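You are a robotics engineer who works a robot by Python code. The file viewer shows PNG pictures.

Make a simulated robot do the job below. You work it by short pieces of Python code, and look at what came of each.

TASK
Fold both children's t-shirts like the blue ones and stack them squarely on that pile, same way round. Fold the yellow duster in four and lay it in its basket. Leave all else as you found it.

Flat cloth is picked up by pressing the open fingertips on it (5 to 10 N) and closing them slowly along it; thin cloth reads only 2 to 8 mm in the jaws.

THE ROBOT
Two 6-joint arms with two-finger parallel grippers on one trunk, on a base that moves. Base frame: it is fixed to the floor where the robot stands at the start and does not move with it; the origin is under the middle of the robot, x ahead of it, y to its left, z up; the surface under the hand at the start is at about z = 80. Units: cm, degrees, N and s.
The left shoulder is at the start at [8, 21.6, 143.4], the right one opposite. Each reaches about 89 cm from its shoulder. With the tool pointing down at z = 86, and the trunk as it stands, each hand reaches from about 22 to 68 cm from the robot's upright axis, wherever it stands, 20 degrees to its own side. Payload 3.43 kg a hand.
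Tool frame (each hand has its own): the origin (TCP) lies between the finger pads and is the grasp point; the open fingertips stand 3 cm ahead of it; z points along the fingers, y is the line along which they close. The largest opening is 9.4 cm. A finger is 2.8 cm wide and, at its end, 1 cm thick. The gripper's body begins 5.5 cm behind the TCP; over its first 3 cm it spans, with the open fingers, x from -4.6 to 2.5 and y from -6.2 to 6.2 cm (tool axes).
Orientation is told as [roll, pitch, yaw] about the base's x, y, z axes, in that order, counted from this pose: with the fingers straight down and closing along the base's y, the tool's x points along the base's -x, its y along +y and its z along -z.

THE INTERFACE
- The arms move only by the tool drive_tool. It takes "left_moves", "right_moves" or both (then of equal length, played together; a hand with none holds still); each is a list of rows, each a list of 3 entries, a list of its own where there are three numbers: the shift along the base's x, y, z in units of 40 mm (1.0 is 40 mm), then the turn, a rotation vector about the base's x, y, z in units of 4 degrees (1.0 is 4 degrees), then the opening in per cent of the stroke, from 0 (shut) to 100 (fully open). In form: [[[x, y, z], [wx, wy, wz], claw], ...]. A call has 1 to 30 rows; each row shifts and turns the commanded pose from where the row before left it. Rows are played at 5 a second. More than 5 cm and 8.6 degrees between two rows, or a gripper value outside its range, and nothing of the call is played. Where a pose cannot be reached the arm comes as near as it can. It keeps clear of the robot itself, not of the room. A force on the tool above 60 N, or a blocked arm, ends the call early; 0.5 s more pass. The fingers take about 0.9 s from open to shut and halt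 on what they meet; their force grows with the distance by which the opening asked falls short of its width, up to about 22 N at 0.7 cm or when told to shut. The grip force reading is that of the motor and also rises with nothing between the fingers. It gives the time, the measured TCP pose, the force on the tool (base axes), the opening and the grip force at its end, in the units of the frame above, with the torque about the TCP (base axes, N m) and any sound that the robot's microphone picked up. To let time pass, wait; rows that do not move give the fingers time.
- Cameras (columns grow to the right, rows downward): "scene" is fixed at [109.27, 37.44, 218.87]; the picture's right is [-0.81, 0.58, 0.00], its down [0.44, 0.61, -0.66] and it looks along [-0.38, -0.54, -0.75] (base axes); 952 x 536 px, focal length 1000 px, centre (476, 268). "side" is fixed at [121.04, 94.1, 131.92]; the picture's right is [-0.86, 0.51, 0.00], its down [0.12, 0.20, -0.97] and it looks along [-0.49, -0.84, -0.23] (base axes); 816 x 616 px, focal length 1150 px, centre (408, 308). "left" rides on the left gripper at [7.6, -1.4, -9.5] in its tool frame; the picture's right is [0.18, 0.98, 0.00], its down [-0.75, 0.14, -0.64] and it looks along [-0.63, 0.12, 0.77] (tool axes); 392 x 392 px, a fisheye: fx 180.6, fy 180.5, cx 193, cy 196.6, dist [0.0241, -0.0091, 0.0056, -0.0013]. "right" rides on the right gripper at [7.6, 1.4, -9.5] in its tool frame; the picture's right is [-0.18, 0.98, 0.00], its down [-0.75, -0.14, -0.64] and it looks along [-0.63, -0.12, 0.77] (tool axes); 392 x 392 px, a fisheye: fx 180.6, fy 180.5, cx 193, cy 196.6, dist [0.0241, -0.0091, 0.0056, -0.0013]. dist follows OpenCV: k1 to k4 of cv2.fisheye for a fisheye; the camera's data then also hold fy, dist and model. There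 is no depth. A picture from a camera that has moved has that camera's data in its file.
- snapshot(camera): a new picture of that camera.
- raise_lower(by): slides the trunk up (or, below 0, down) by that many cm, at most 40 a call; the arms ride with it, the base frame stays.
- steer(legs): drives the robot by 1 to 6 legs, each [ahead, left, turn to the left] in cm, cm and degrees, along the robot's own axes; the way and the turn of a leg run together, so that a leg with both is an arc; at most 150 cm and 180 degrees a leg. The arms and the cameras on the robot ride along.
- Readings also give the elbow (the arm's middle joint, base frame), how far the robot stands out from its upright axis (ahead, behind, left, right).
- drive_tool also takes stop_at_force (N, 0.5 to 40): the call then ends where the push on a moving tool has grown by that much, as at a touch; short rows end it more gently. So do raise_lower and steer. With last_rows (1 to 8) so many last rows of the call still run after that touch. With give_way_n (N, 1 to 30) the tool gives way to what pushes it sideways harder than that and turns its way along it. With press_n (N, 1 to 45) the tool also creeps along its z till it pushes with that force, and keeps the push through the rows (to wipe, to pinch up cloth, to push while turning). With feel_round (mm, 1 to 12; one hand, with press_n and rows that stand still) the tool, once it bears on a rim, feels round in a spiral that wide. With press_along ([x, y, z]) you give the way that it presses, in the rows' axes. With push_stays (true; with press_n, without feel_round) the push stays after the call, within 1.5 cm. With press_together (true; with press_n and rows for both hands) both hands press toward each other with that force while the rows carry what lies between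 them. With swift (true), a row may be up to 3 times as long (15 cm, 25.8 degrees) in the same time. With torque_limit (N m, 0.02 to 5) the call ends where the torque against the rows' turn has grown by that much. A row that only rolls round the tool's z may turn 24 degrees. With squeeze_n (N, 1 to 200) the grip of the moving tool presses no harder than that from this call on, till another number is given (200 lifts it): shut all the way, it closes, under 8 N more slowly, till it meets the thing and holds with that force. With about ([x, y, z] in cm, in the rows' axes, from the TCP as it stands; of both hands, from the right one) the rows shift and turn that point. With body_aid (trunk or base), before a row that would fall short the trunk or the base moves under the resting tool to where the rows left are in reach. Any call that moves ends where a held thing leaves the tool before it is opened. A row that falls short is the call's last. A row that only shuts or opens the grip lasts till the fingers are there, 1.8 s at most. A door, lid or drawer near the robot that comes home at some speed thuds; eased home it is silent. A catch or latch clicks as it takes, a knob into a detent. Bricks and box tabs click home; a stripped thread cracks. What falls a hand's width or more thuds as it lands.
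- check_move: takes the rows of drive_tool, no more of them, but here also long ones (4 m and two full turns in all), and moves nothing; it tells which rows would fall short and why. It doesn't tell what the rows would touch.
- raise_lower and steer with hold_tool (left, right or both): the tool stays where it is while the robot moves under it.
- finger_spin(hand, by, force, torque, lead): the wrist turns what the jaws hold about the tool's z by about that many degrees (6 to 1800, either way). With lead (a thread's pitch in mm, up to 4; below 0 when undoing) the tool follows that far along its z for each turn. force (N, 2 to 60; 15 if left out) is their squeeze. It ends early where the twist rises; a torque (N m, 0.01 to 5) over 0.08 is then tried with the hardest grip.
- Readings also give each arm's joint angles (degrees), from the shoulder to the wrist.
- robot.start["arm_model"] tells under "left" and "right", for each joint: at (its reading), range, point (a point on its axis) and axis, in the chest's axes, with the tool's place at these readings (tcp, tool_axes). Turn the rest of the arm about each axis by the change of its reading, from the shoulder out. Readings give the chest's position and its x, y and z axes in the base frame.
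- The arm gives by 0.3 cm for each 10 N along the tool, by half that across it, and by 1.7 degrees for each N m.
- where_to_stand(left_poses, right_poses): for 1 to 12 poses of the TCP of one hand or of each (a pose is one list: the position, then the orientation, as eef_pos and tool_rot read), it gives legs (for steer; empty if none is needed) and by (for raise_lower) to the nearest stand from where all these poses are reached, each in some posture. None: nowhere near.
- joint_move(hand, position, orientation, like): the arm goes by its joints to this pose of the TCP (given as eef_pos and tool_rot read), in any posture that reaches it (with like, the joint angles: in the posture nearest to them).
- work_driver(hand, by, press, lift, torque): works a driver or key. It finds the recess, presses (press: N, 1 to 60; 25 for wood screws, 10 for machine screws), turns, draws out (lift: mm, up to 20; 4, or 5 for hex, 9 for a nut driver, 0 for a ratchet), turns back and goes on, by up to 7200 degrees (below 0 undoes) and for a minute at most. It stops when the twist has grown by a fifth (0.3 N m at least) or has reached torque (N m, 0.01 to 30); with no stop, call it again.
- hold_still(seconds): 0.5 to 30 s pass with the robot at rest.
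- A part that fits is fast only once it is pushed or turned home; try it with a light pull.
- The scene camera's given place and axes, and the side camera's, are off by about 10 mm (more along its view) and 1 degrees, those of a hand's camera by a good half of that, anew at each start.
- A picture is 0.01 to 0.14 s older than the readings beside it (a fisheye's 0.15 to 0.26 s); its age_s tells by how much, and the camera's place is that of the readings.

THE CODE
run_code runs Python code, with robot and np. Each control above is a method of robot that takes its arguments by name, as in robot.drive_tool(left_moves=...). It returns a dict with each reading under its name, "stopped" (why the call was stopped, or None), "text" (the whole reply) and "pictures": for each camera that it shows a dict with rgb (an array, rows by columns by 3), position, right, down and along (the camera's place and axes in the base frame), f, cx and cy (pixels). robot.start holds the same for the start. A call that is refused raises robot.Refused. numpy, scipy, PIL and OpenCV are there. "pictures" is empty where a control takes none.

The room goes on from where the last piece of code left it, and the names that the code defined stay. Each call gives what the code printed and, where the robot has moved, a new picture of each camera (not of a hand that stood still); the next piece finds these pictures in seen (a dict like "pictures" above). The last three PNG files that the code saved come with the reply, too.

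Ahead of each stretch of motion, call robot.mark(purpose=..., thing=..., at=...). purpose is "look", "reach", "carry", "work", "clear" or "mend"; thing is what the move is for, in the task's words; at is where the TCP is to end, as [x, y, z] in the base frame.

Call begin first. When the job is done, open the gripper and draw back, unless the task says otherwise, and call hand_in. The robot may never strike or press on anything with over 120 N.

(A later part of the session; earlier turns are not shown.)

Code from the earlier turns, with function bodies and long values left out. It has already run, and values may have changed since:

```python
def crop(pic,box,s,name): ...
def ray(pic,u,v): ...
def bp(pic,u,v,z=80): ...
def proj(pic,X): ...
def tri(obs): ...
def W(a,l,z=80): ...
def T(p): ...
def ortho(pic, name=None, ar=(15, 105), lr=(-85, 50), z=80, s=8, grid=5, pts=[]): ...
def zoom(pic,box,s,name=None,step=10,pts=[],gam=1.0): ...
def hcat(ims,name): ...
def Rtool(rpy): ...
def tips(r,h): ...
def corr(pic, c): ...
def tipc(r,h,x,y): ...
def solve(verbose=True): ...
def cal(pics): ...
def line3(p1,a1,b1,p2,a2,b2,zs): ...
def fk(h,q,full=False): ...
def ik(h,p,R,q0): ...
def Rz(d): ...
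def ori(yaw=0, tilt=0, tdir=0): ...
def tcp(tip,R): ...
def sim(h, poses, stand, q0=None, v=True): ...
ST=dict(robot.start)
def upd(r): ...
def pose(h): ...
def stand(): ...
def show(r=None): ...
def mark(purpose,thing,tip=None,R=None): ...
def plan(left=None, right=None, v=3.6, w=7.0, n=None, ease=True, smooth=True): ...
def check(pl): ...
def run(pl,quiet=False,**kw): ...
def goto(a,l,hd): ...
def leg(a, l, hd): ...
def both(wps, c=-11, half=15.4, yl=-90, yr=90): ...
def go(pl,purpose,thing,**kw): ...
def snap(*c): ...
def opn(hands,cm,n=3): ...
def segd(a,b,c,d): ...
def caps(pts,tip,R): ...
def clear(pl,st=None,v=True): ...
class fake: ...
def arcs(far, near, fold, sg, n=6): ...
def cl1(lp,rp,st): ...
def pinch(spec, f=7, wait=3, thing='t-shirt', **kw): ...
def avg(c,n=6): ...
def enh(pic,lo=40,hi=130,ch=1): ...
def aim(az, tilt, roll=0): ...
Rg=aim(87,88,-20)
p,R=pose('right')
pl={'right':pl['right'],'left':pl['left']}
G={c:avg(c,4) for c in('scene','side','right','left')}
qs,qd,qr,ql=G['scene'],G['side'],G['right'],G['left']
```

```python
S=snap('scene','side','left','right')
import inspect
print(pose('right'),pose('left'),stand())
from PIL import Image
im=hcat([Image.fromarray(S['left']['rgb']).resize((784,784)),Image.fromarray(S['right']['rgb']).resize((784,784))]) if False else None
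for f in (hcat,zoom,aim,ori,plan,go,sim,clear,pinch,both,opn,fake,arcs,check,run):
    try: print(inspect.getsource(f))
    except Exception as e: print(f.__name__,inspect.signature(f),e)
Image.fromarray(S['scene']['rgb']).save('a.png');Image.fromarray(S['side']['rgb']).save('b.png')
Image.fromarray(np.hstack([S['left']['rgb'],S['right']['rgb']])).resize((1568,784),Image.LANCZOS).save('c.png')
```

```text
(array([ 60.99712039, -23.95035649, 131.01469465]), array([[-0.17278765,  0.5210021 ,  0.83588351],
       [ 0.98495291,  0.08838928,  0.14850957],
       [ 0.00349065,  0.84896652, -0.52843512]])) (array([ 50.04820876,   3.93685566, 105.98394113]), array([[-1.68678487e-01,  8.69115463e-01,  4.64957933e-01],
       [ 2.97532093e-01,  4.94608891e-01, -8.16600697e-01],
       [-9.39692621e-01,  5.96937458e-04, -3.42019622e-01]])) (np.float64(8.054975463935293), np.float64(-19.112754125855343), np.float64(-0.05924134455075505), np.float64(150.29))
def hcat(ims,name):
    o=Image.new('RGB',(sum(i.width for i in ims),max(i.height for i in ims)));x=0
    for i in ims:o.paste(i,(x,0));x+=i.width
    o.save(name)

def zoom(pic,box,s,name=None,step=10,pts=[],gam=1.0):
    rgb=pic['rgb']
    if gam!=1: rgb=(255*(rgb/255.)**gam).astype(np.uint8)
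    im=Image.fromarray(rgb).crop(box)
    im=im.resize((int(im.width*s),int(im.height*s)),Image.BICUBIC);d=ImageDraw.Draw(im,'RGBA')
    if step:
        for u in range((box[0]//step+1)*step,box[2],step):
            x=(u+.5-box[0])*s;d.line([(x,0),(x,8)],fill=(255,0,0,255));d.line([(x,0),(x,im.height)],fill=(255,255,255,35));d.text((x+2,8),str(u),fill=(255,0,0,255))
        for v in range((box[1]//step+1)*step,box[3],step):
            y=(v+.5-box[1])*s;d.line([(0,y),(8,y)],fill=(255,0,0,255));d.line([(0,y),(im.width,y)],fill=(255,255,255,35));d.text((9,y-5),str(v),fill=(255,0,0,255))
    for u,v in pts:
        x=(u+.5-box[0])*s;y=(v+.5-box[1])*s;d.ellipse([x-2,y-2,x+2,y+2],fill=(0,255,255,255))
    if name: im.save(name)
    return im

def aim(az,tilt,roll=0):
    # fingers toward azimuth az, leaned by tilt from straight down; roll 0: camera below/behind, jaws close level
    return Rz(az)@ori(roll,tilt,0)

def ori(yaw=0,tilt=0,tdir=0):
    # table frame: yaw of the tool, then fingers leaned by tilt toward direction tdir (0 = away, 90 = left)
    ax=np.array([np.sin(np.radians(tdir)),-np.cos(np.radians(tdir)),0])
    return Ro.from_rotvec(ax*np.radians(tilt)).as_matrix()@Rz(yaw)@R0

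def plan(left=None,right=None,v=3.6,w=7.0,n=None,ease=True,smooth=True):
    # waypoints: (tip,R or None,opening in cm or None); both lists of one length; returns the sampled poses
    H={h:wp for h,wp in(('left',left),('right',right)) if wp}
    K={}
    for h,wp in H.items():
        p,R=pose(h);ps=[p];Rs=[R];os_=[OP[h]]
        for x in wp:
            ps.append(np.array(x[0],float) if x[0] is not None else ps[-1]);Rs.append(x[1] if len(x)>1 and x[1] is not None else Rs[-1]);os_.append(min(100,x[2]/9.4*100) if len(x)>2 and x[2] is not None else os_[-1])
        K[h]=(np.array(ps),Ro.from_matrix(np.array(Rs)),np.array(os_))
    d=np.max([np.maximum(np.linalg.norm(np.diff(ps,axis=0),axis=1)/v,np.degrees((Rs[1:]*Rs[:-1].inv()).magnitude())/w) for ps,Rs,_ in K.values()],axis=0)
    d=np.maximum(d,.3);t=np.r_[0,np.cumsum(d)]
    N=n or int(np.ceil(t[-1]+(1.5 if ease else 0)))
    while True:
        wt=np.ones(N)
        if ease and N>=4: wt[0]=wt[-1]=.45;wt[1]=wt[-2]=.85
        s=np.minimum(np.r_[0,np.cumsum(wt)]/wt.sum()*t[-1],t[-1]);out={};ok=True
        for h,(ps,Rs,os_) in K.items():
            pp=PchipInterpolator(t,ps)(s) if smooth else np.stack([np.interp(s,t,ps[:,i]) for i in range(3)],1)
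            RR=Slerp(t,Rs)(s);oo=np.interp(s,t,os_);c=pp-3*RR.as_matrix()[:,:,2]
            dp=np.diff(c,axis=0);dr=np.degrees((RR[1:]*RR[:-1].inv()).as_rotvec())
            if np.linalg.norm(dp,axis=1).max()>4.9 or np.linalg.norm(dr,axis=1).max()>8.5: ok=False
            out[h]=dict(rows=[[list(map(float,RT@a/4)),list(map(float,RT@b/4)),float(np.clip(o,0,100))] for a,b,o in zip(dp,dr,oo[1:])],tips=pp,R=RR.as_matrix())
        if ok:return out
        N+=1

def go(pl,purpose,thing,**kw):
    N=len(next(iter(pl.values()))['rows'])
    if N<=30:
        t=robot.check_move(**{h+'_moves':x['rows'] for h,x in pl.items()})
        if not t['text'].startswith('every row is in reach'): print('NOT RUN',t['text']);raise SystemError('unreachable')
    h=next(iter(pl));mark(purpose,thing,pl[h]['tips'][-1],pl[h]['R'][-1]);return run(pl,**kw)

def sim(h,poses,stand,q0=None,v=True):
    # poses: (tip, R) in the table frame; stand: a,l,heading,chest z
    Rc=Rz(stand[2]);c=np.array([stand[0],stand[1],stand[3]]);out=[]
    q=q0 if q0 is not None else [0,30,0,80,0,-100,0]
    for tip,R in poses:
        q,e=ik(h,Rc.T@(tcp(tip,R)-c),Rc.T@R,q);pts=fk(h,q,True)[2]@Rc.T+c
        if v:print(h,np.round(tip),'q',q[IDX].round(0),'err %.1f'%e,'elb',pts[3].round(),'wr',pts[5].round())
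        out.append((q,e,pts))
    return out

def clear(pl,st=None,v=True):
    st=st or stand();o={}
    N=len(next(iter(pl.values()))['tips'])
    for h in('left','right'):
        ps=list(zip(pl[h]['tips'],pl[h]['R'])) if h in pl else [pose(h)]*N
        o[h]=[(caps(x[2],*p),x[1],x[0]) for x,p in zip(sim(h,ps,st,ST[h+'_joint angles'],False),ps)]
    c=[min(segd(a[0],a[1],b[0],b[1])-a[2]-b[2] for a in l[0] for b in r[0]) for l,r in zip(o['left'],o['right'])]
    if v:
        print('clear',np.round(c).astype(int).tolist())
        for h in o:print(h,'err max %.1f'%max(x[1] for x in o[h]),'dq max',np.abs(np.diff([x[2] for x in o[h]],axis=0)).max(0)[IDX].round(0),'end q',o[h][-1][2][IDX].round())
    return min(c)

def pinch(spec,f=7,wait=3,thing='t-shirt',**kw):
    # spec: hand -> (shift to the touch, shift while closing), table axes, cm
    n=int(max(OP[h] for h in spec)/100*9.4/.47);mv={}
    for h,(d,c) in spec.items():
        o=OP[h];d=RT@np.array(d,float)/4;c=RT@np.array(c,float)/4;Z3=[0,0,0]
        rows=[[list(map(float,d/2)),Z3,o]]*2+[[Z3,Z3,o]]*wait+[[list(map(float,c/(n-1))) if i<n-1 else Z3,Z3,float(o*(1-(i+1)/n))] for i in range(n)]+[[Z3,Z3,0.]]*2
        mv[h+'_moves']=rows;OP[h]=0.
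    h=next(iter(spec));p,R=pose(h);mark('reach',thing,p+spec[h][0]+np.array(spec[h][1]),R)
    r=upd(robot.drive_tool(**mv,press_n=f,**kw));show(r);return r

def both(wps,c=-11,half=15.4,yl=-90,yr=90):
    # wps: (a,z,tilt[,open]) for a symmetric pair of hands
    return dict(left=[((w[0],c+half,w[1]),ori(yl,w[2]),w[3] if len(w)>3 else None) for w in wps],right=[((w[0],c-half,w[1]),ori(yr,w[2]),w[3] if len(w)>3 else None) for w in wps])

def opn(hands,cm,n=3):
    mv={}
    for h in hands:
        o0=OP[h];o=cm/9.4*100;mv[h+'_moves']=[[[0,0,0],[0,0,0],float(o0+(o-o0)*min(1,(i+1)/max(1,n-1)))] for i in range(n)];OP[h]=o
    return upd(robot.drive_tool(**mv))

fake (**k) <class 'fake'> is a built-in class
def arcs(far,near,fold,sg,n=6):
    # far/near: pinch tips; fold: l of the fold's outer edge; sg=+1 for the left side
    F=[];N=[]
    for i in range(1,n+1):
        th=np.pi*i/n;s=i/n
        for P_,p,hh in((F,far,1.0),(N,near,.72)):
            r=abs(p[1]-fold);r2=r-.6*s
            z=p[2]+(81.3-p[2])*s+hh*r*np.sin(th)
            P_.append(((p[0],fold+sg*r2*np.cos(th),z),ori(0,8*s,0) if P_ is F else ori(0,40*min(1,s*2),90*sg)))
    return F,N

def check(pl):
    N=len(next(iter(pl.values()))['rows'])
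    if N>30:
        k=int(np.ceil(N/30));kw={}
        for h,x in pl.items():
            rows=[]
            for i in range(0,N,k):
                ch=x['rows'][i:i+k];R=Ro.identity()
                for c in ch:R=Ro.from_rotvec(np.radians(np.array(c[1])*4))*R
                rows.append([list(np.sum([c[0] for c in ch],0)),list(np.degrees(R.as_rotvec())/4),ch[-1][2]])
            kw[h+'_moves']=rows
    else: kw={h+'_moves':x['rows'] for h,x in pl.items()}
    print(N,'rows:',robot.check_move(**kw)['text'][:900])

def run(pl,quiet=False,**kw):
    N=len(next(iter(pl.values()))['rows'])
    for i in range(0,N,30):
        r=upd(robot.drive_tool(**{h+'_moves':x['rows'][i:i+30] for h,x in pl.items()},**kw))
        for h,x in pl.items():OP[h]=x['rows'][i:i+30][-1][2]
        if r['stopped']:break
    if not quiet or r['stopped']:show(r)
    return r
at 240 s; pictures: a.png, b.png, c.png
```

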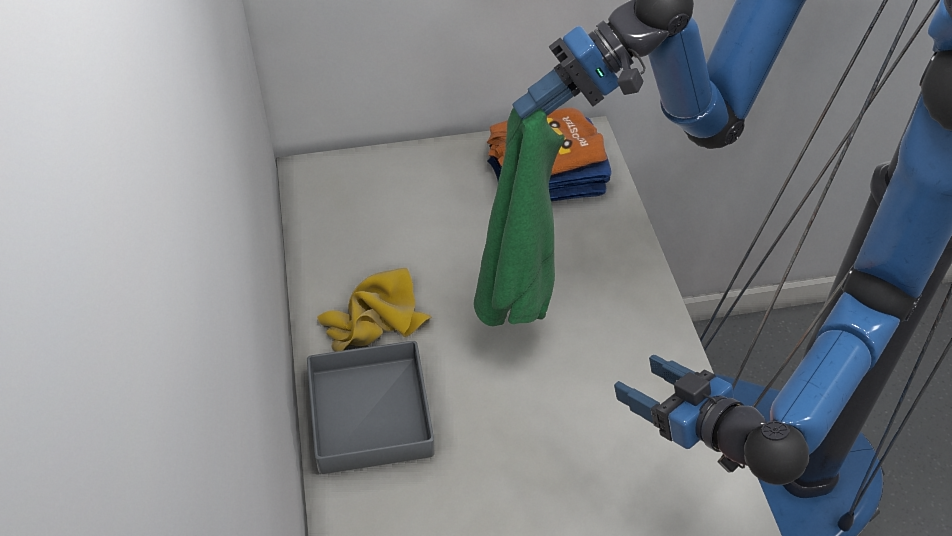

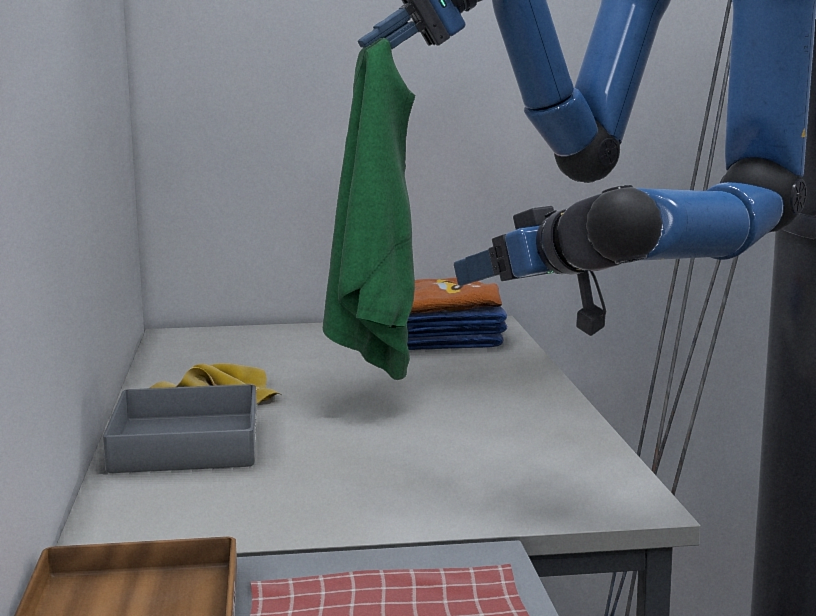

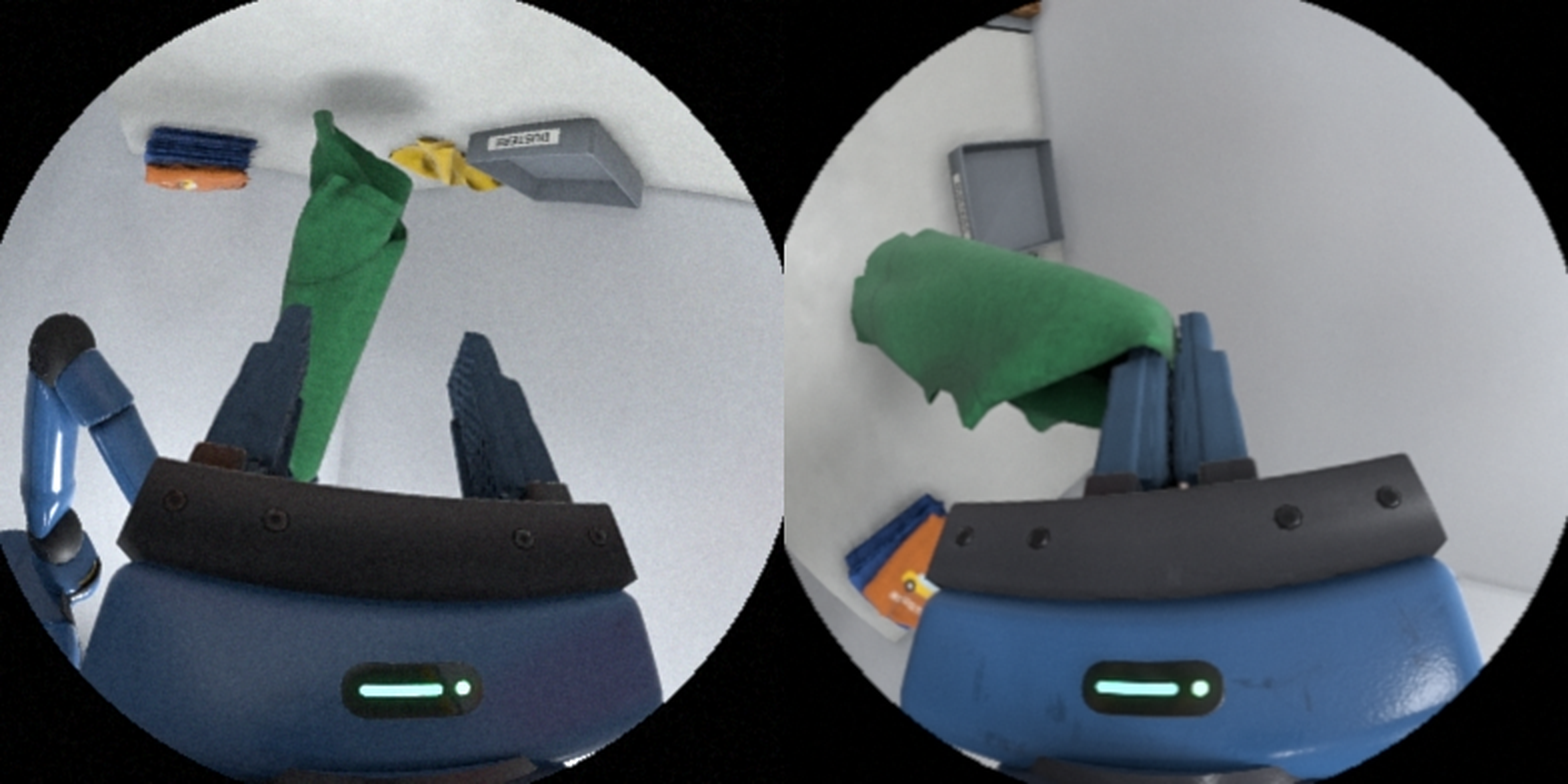

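```python
st=stand();q0=ST['right_joint angles'];print(np.round(q0),np.round(ST['left_joint angles']))
for tip,az,tilt in[((60,-40,129),-60,58),((62,-36,129),-60,45),((60,-45,129),-70,58),((64,-40,129),-65,50),((58,-48,129),-80,55),((66,-34,128),-60,40),((66,-30,128),-50,45)]:
    pl=plan(right=[(tip,aim(az,tilt,-90))]);print(tip,az,tilt);clear(pl);check(pl)
zoom(S['side'],(300,20,460,400),3,'a.png',step=20,gam=.7)
zoom(S['right'],(20,90,220,250),5,'b.png',step=20,gam=.8)
zoom(S['left'],(120,40,230,250),5,'c.png',step=20,gam=.8)
```

```text
[-28.  14.   0. 142. -15. -99.  97.] [  42.   -7.    0.  104.   71. -104.  -88.]
(60, -40, 129) -60 58
clear [29, 28, 28, 28, 27, 27, 27, 27, 27, 27, 28, 28, 28]
left err max 0.0 dq max [0. 0. 0. 0. 0. 0.] end q [  42.   -7.  104.   71. -104.  -88.]
right err max 0.0 dq max [1. 1. 3. 7. 2. 3.] end q [ -28.   22.  122.  -68. -114.  130.]
12 rows: every row is in reach
(62, -36, 129) -60 45
clear [29, 28, 28, 28, 27, 27, 27, 27, 27, 27, 28, 28, 28]
left err max 0.0 dq max [0. 0. 0. 0. 0. 0.] end q [  42.   -7.  104.   71. -104.  -88.]
right err max 4.6 dq max [1. 2. 3. 6. 3. 4.] end q [ -27.   26.  116.  -58. -115.  136.]
12 rows: right hand would fall short: row 9, 10, 11 (row 9: joint 5 at its end (1 is at the shoulder); short by 0.8 cm and 6.0 degrees; no clear posture reaches the last pose from here; it does with the base -14.1 cm ahead and 14.1 to the left; it does with the tool turned by [-10.0, -9.0, 7.0] degrees about the base axes; with body_aid the robot looks for a place from which the rows are in reach)
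(60, -45, 129) -70 58
clear [29, 29, 28, 28, 28, 28, 28, 28, 28, 28, 29, 29, 30, 30]
left err max 0.0 dq max [0. 0. 0. 0. 0. 0.] end q [  42.   -7.  104.   71. -104.  -88.]
right err max 0.3 dq max [2. 1. 3. 7. 2. 3.] end q [ -21.   23.  119.  -70. -115.  133.]
13 rows: every row is in reach
(64, -40, 129) -65 50
clear [29, 28, 28, 28, 28, 27, 27, 27, 28, 28, 28, 29, 29, 30]
left err max 0.0 dq max [0. 0. 0. 0. 0. 0.] end q [  42.   -7.  104.   71. -104.  -88.]
right err max 2.2 dq max [2. 2. 4. 6. 2. 4.] end q [ -23.   29.  112.  -61. -115.  136.]
13 rows: right hand would fall short: row 11, 12 (row 11: joint 5 at its end (1 is at the shoulder); short by 0.6 cm and 4.0 degrees; no clear posture reaches the last pose from here; it does with the base 0.0 cm ahead and 10.0 to the left; it does with the tool turned by [0.0, -10.0, 11.0] degrees about the base axes; with body_aid the robot looks for a place from which the rows are in reach)
(58, -48, 129) -80 55
clear [29, 29, 28, 28, 28, 28, 28, 28, 28, 28, 28, 29, 30, 30, 31, 31]
left err max 0.0 dq max [0. 0. 0. 0. 0. 0.] end q [  42.   -7.  104.   71. -104.  -88.]
right err max 3.1 dq max [3. 1. 3. 6. 2. 3.] end q [ -16.   22.  119.  -71. -115.  136.]
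15 rows: right hand would fall short: row 12, 13, 14 (row 12: joint 5 at its end (1 is at the shoulder); short by 1.2 cm and 5.0 degrees; no clear posture reaches the last pose from here; it does with the base 0.0 cm ahead and 10.0 to the left; it does with the tool turned by [-2.0, -8.0, 12.0] degrees about the base axes; with body_aid the robot looks for a place from which the rows are in reach)
(66, -34, 128) -60 40
clear [29, 28, 28, 28, 27, 27, 27, 27, 27, 28, 28, 29, 29]
left err max 0.0 dq max [0. 0. 0. 0. 0. 0.] end q [  42.   -7.  104.   71. -104.  -88.]
right err max 4.6 dq max [1. 2. 5. 5. 3. 5.] end q [ -25.   32.  105.  -50. -115.  141.]
12 rows: right hand would fall short: row 9, 10, 11 (row 9: joint 5 at its end (1 is at the shoulder); short by 0.8 cm and 6.0 degrees; no clear posture reaches the last pose from here; it does with the base -10.0 cm ahead and 0.0 to the left; it does with the tool turned by [-10.0, -9.0, 7.0] degrees about the base axes; with body_aid the robot looks for a place from which the rows are in reach)
(66, -30, 128) -50 45
clear [29, 28, 28, 27, 27, 27, 26, 26, 26, 26, 27, 27]
left err max 0.0 dq max [0. 0. 0. 0. 0. 0.] end q [  42.   -7.  104.   71. -104.  -88.]
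right err max 1.8 dq max [1. 2. 5. 6. 2. 4.] end q [ -31.   32.  108.  -53. -115.  136.]
11 rows: right hand would fall short: row 10 (row 10: joint 5 at its end (1 is at the shoulder); short by 0.6 cm and 6.0 degrees; no clear posture reaches the last pose from here; it does with the base -7.1 cm ahead and 7.1 to the left; it does with the tool turned by [3.0, -10.0, 11.0] degrees about the base axes; with body_aid the robot looks for a place from which the rows are in reach)
at 240 s; pictures: scene, side, a.png, b.png, c.png
```

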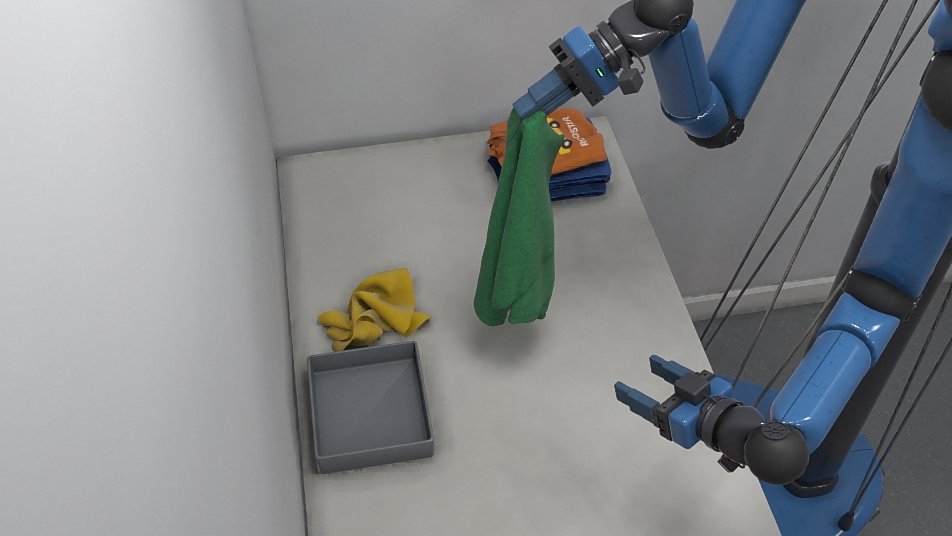

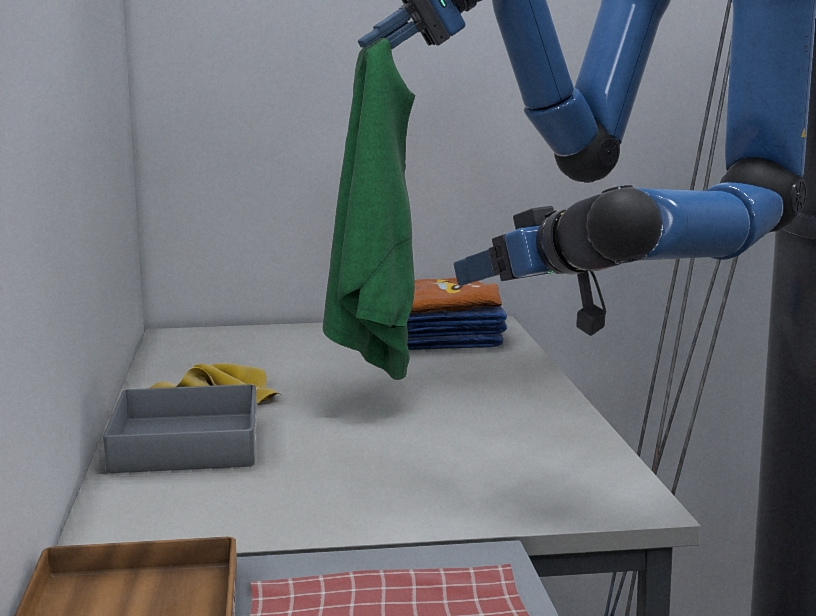

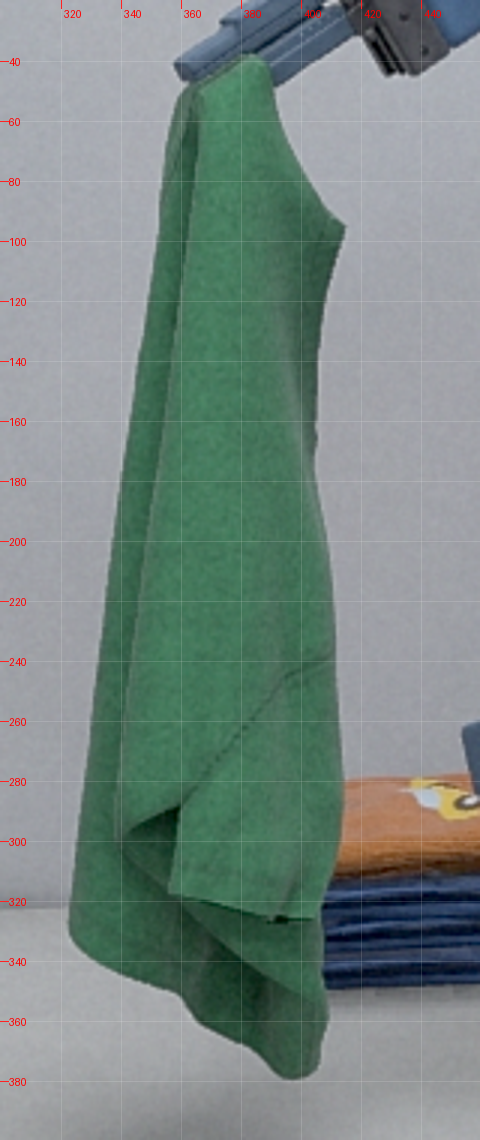

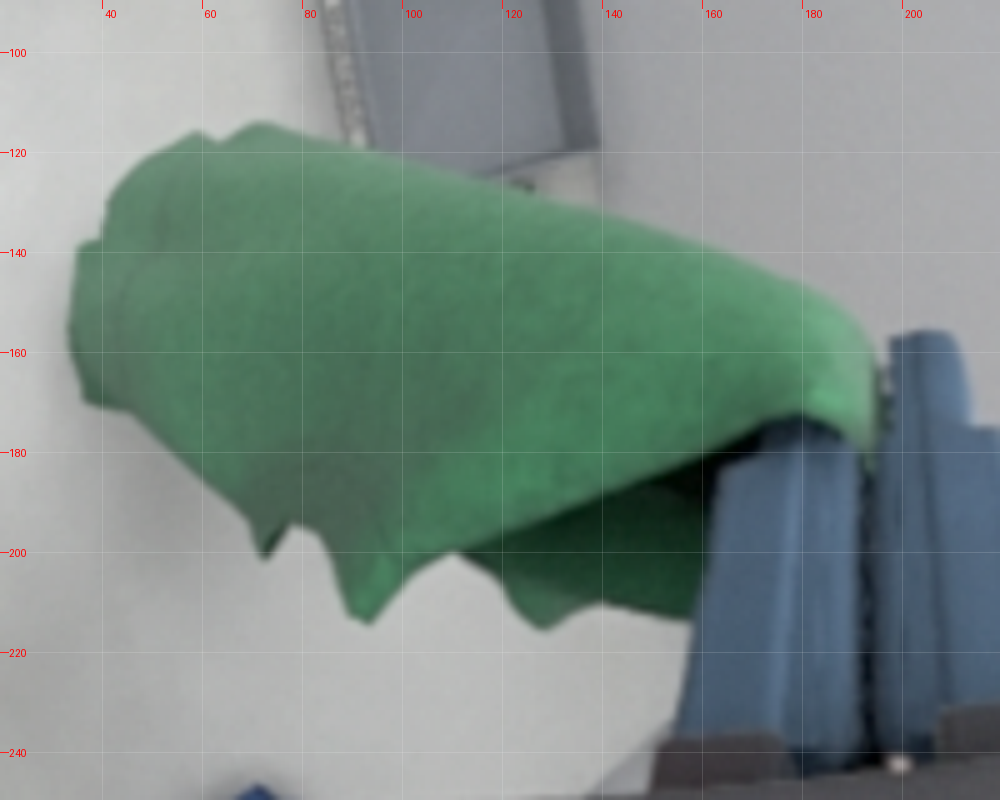

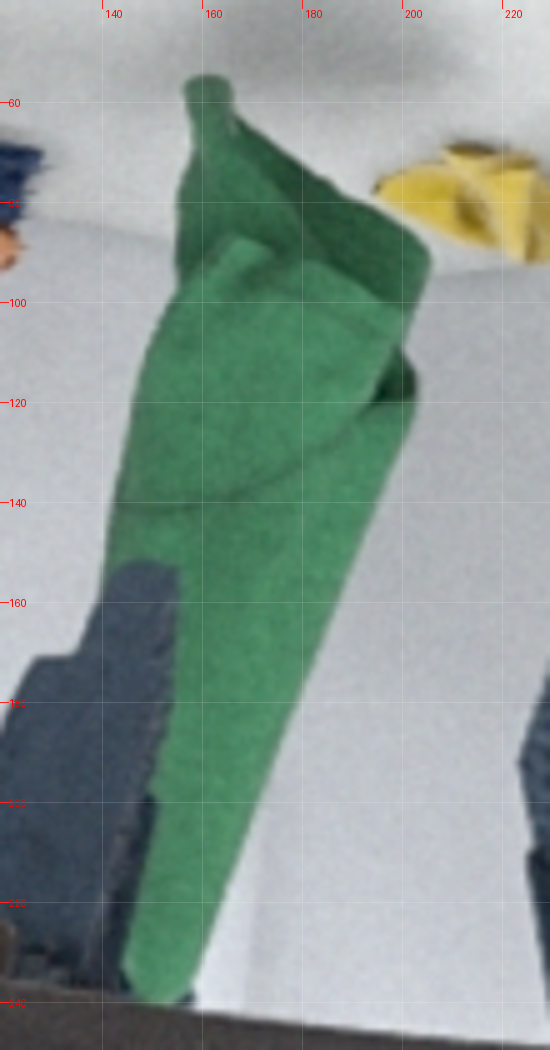

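```python
for tip,az,tilt in[((62,-32,130),-70,68),((62,-35,130),-70,65),((62,-30,130),-60,65),((64,-34,130),-80,70),((60,-36,130),-80,70)]:
    d=Rz(az-10)@np.array([-5.7,0,0]);e=np.array(tip)+d;e[2]=104
    la=(az-10)-115+180;la=(la+180)%360-180
    la2=min(la,-20)
    Rl=aim(la2,60,0)
    pl=plan(right=[(tip,aim(az,tilt,-90)),(None,None)],left=[(e-12*Rz(la2)@[1,0,0]+[0,0,2],Rl),(e+2*Rz(la2)@[1,0,0],Rl)]);print(tip,az,tilt,e.round(1),la,la2);clear(pl);check(pl)
```

```text
(62, -32, 130) -70 68 [ 61.  -26.4 104. ] -15 -20
clear [29, 28, 27, 27, 26, 22, 19, 15, 12, 10, 8, 6, 4, 2, 1, 1, 2, 3]
left err max 0.0 dq max [11.  6.  6. 21. 11. 23.] end q [-39.   0.  99. -24. -44.  28.]
right err max 0.9 dq max [2. 3. 6. 8. 3. 4.] end q [ -37.   30.  100.  -83. -115.  145.]
17 rows: left hand would fall short: row 3, 4, 5, 6, 7, 8, 9, 10, 11, 12 (row 3: the arm would meet the robot's body; short by 1.3 cm and 2.0 degrees; another posture of the arm reaches the last pose; with body_aid the robot looks for a place from which the rows are in reach)
(62, -35, 130) -70 65 [ 61.  -29.4 104. ] -15 -20
clear [29, 28, 27, 27, 26, 22, 18, 15, 12, 9, 7, 4, 2, 1, 0, 0, 2, 3]
left err max 0.0 dq max [12.  5.  6. 21. 12. 24.] end q [-43.   3.  96. -28. -45.  33.]
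right err max 0.8 dq max [2. 3. 5. 7. 3. 4.] end q [ -33.   29.  105.  -80. -115.  142.]
17 rows: left hand would fall short: row 3, 4, 5, 6, 7, 8, 9, 10, 11, 12 (row 3: the arm would meet the robot's body; short by 1.7 cm and 2.0 degrees; another posture of the arm reaches the last pose; with body_aid the robot looks for a place from which the rows are in reach)
(62, -30, 130) -60 65 [ 60.1 -24.6 104. ] -5 -20
clear [29, 28, 27, 27, 25, 21, 18, 14, 11, 9, 6, 4, 3, 3, 2, 3, 4]
left err max 0.0 dq max [12.  6.  6. 23. 12. 26.] end q [-38.  -3. 103. -23. -43.  26.]
right err max 0.0 dq max [2. 3. 5. 8. 3. 4.] end q [ -40.   29.  106.  -78. -114.  140.]
16 rows: left hand would fall short: row 3, 4, 5, 6, 7, 8, 9, 10, 11 (row 3: the arm would meet the robot's body; short by 2.5 cm and 3.0 degrees; another posture of the arm reaches the last pose; with body_aid the robot looks for a place from which the rows are in reach)
(64, -34, 130) -80 70 [ 64.  -28.3 104. ] -25 -25
clear [29, 28, 27, 27, 27, 25, 22, 19, 16, 13, 11, 9, 7, 6, 5, 4, 3, 3, 3, 4]
left err max 0.0 dq max [ 8.  6.  7. 14.  9. 16.] end q [-36.   5.  94. -15. -40.  17.]
right err max 2.5 dq max [2. 3. 6. 7. 3. 4.] end q [ -32.   34.   90.  -85. -115.  151.]
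19 rows: left hand would fall short: row 4, 5, 6, 7 (row 4: the arm would meet the robot's body; short by 1.2 cm and 1.0 degrees; another posture of the arm reaches the last pose; with body_aid the robot looks for a place from which the rows are in reach)
right hand would fall short: row 14 (row 14: joint 5 at its end (1 is at the shoulder); short by 0.2 cm and 6.0 degrees; no clear posture reaches the last pose from here; it does with the base 0.0 cm ahead and 10.0 to the left; it does with the tool turned by [-1.0, -5.0, 14.0] degrees about the base axes; with body_aid the robot looks for a place from which the rows are in reach)
(60, -36, 130) -80 70 [ 60.  -30.3 104. ] -25 -25
clear [29, 28, 27, 27, 27, 25, 22, 19, 16, 13, 10, 8, 6, 4, 3, 2, 1, 1, 1, 2]
left err max 0.0 dq max [10.  6.  6. 17. 10. 19.] end q [-42.   2.  97. -22. -43.  26.]
right err max 2.9 dq max [2. 2. 5. 8. 3. 4.] end q [ -33.   27.  102.  -88. -115.  146.]
19 rows: left hand would fall short: row 3, 4, 5, 6, 7, 8, 9, 10, 11, 12, 13, 14 (row 3: the arm would meet the robot's body; short by 0.4 cm and 0.0 degrees; another posture of the arm reaches the last pose; with body_aid the robot looks for a place from which the rows are in reach)
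right hand would fall short: row 14 (row 14: joint 5 at its end (1 is at the shoulder); short by 0.2 cm and 6.0 degrees; the last pose is in reach with the trunk moved by -35.0 cm; with body_aid the robot looks for a place from which the rows are in reach)
at 240 s; pictures: scene, side
```

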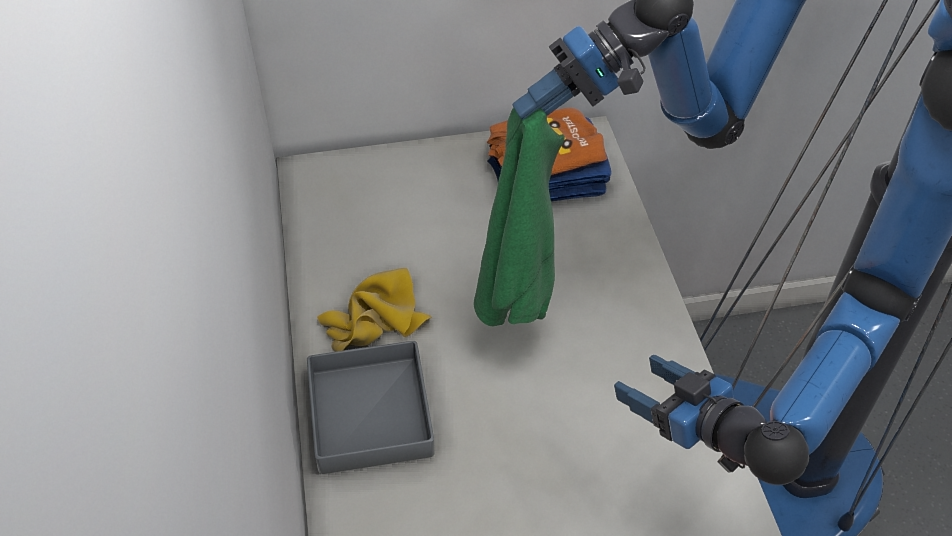

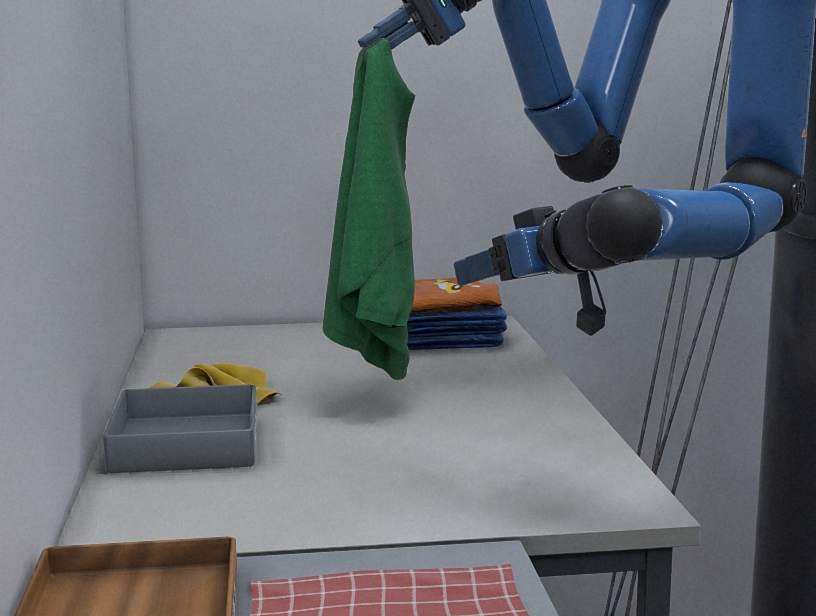

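```python
for tip,az,tilt,la2 in[((68,-30,131),-65,70,-30),((69,-33,131),-70,70,-30),((68,-27,131),-60,70,-25),((69,-34,131),-75,74,-35)]:
    d=Rz(az-10)@np.array([-5.7,0,0]);e=np.array(tip)+d;e[2]=104.5
    Rl=aim(la2,60,0)
    pl=plan(right=[(tip,aim(az,tilt,-90)),(None,None)],left=[(e-11*Rz(la2)@[1,0,0]+[0,0,3],Rl),(e+2*Rz(la2)@[1,0,0],Rl)]);print(tip,az,tilt,e.round(1),la2);clear(pl);check(pl)
```

```text
(68, -30, 131) -65 70 [ 66.5 -24.5 104.5] -30
clear [29, 28, 27, 27, 27, 24, 21, 18, 15, 12, 10, 9, 8, 6, 5, 5, 6, 7]
left err max 0.0 dq max [ 7.  5.  7. 11.  8. 12.] end q [-27.   5.  95.   4. -40.  -4.]
right err max 0.0 dq max [2. 3. 6. 7. 3. 5.] end q [ -36.   37.   89.  -79. -110.  148.]
17 rows: every row is in reach
(69, -33, 131) -70 70 [ 68.  -27.4 104.5] -30
clear [29, 28, 27, 27, 27, 24, 20, 17, 14, 12, 10, 8, 7, 6, 5, 5, 6, 7]
left err max 0.0 dq max [ 8.  6.  8. 11.  8. 12.] end q [-30.   9.  89.   0. -39.  -0.]
right err max 0.0 dq max [1. 3. 7. 7. 3. 5.] end q [ -32.   38.   86.  -79. -111.  150.]
17 rows: every row is in reach
(68, -27, 131) -60 70 [ 66.1 -21.6 104.5] -25
clear [29, 28, 27, 26, 26, 22, 19, 16, 13, 11, 9, 7, 6, 5, 5, 6, 7]
left err max 0.0 dq max [ 8.  6.  7. 13.  9. 15.] end q [-26.   2.  98.  -1. -40.   2.]
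right err max 0.0 dq max [2. 3. 6. 8. 3. 5.] end q [ -39.   37.   89.  -78. -108.  148.]
16 rows: left hand would fall short: row 4, 5, 6 (row 4: the arm would meet the robot's body; short by 1.9 cm and 3.0 degrees; another posture of the arm reaches the last pose; with body_aid the robot looks for a place from which the rows are in reach)
(69, -34, 131) -75 74 [ 68.5 -28.3 104.5] -35
clear [29, 28, 27, 27, 27, 25, 22, 19, 16, 14, 12, 10, 9, 8, 6, 5, 5, 6, 7]
left err max 0.0 dq max [7. 5. 8. 8. 7. 9.] end q [-28.  11.  87.   9. -39. -10.]
right err max 0.0 dq max [1. 3. 7. 7. 4. 5.] end q [ -31.   39.   81.  -84. -112.  153.]
18 rows: every row is in reach
at 240 s; pictures: scene, side
```

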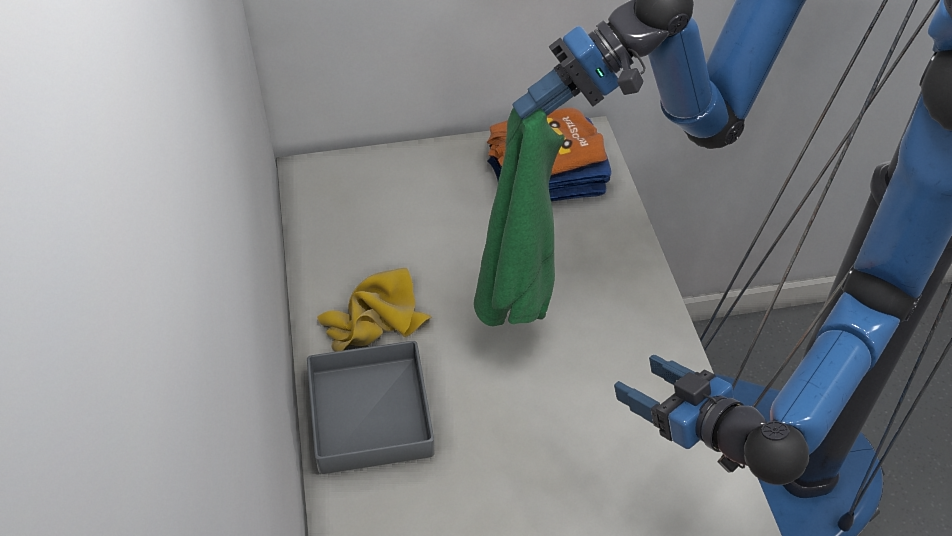

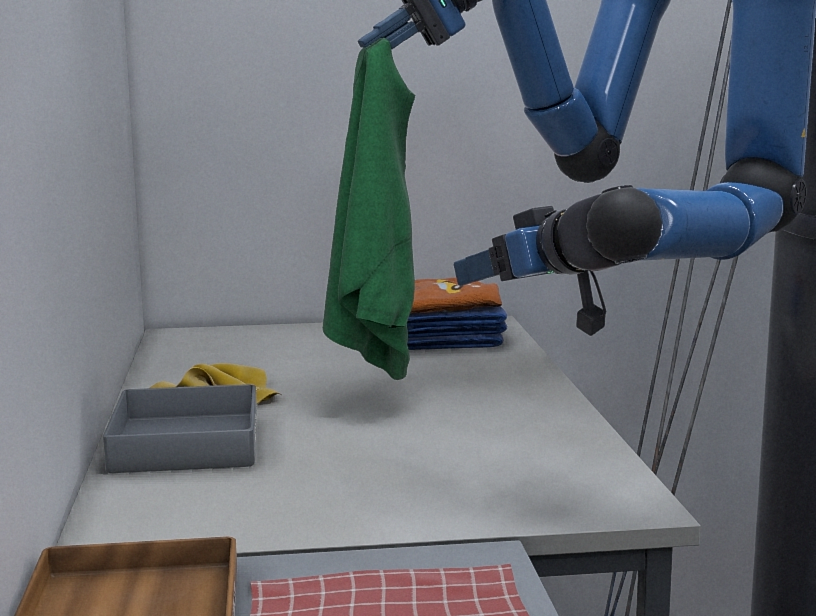

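```python
pl=plan(right=[((69,-33,131),aim(-72,70,-90))],left=[((57.5,-20.5,107),aim(-31,60,0),5.8)],w=5.5);clear(pl)
r=go(pl,'reach','green t-shirt');upd(robot.hold_still(seconds=1.0))
S=snap('scene','side','left','right')
zoom(S['side'],(220,20,460,400),3,'a.png',step=20,gam=.7)
zoom(S['right'],(10,70,230,270),4.5,'b.png',step=20,gam=.8)
zoom(S['left'],(90,20,310,250),4.5,'c.png',step=20,gam=.8)
```

```text
clear [29, 28, 27, 27, 26, 26, 26, 23, 21, 18, 16, 14, 13, 11, 10, 9, 8, 8]
left err max 0.0 dq max [5. 2. 2. 8. 5. 9.] end q [-27. -13. 118.   4. -45.  -5.]
right err max 0.0 dq max [2. 3. 5. 6. 2. 4.] end q [ -32.   39.   84.  -80. -112.  151.]
left tip [ 57.5 -20.5 107.1] z [ 0.74 -0.44 -0.5 ] x [-0.43  0.26 -0.87] open 5.83 gf 0.1 F [-0.2, 1.4, -0.2] q [-28. -13. 118.   4. -45.  -5.]
right tip [ 69. -33. 131.] z [ 0.29 -0.89 -0.35] x [0.95 0.31 0.  ] open 0.65 gf 14.4 F [0.0, 2.9, 0.4] q [ -32.   39.   84.  -80. -112.  151.]
stand [ 8.000e+00 -1.910e+01 -1.000e-01  1.503e+02] t 244.3
at 246 s; pictures: scene, right, left, side, a.png, b.png, c.png
```

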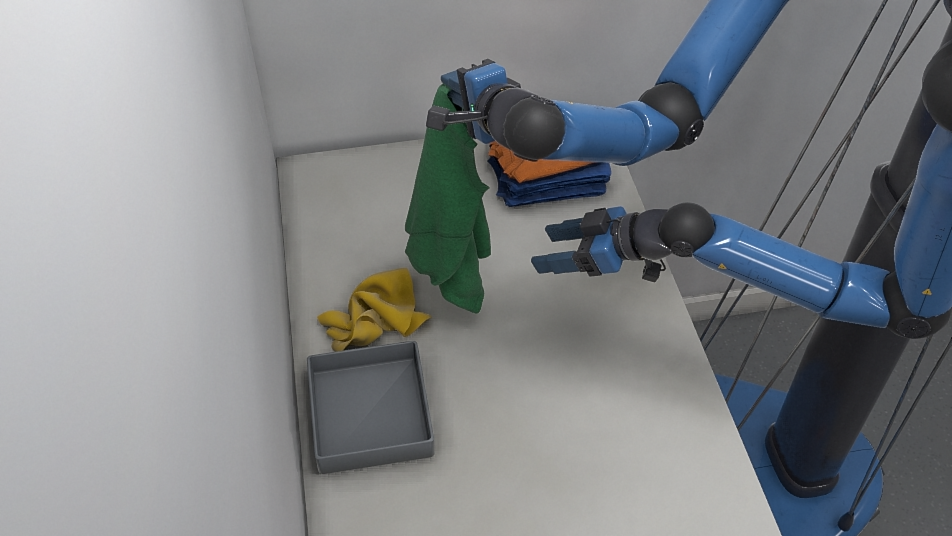

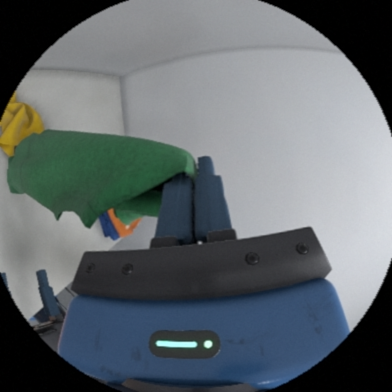

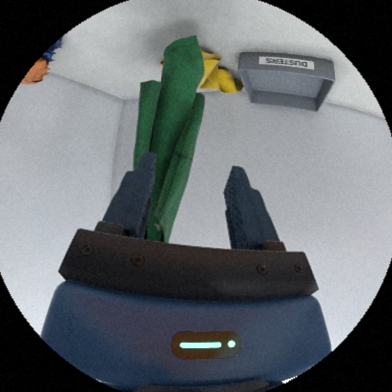

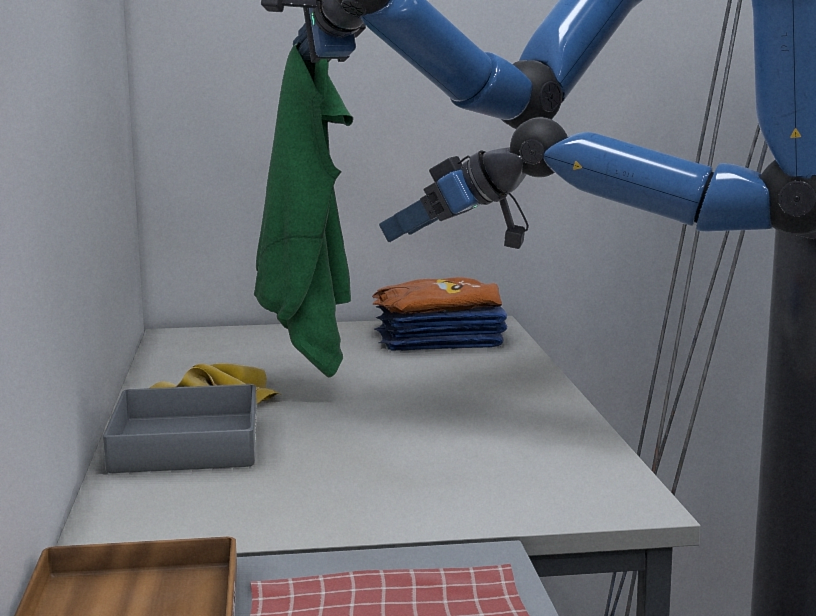

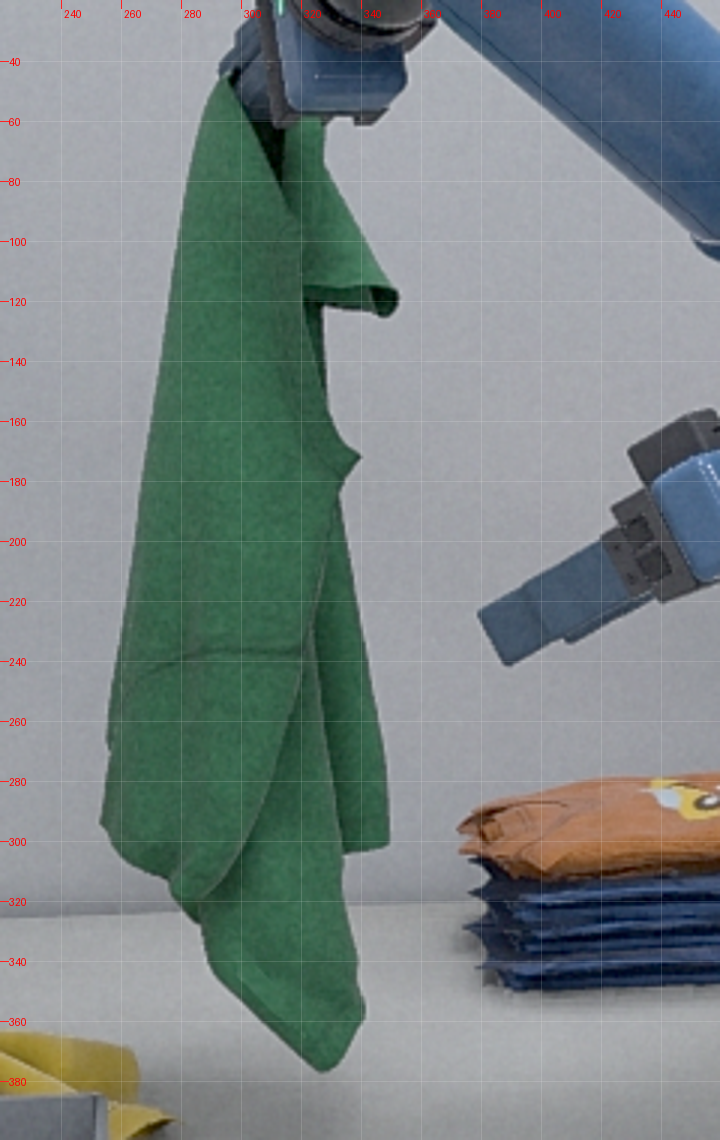

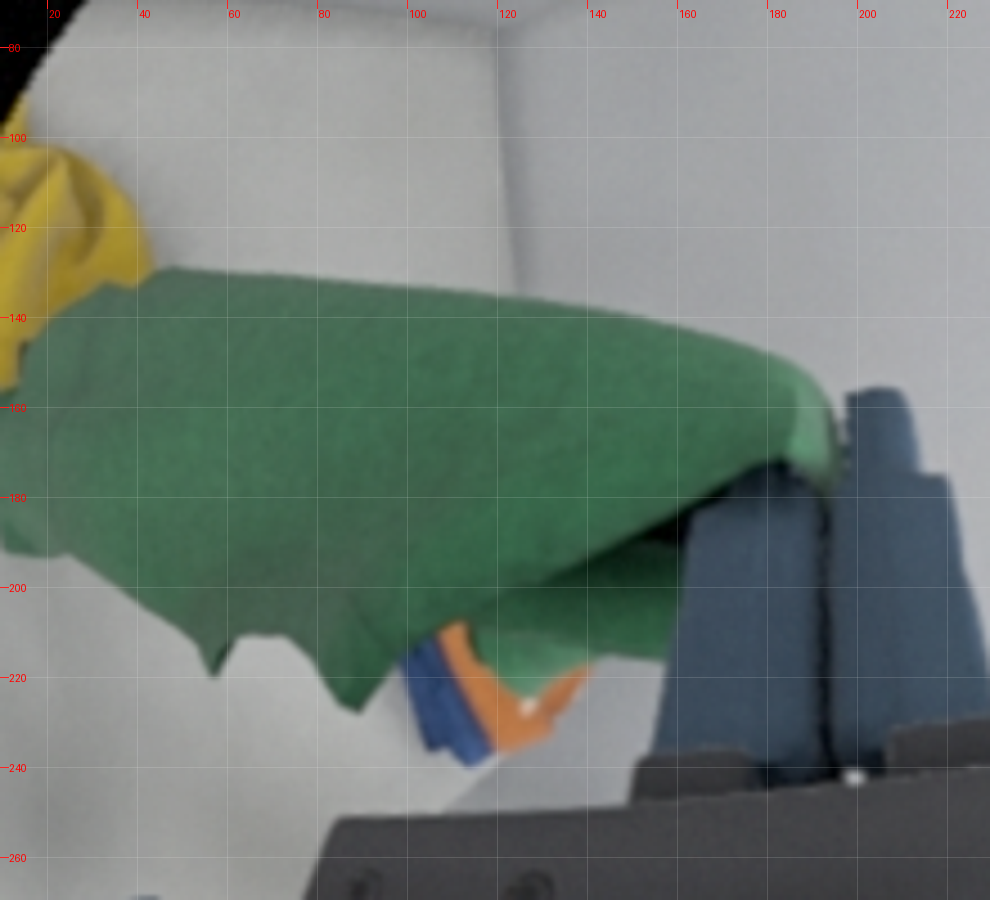

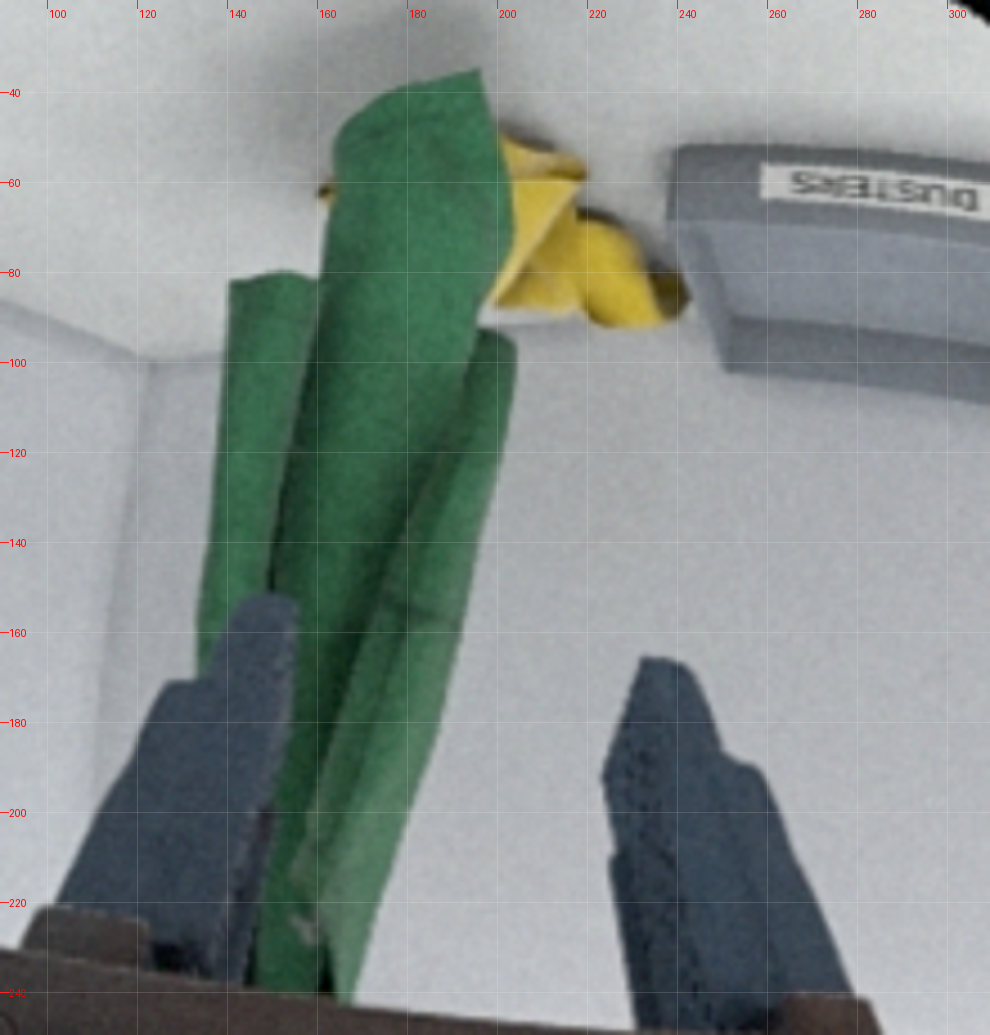

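```python
zoom(S['scene'],(390,150,510,320),6,'a.png',step=10,gam=.7)
def t3(*a):
    o=tri(list(a));return T(o[0] if isinstance(o,tuple) else o).round(1), (o[1:] if isinstance(o,tuple) else '')
print('seam end',t3((S['left'],173.5,153),(S['side'],321,237)))
print('seam end',t3((S['left'],173.5,153),(S['side'],321,237),(S['scene'],473,235)))
print('collar',t3((S['right'],57,220),(S['side'],339,172)))
print('hem corner',t3((S['left'],196,35),(S['side'],328,377)))
for p in[(68,-27.4,104.5),(67.5,-29,105)]:
    print([np.round(proj(S[c],W(*p))) for c in('left','side','scene','right')])
im=avg('left',6)
zoom(im if isinstance(im,dict) else dict(rgb=im),(125,85,215,245),7,'b.png',step=10,gam=.65)
```

```text
seam end (array([ 67.2, -28.7, 104.8]), ([array([ 0.2, -0.8]), array([ 0.1, -0.8])],))
seam end (array([ 66.9, -27.9, 104.7]), ([array([ 3.4, -1.3]), array([2.7, 0.7]), array([-1.3, -3.4])],))
collar (array([ 64.2, -28. , 114. ]), ([array([-0.9, -1.7]), array([ 1.7, -0.6])],))
hem corner (array([ 66.7, -28.3,  84. ]), ([array([-0. ,  0.2]), array([0.3, 0.3])],))
[array([184., 152.]), array([316., 240.]), array([465., 236.]), array([ 23., 188.])]
[array([173., 154.]), array([319., 235.]), array([466., 226.]), array([ 33., 187.])]
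at 246 s; pictures: a.png, b.png
```

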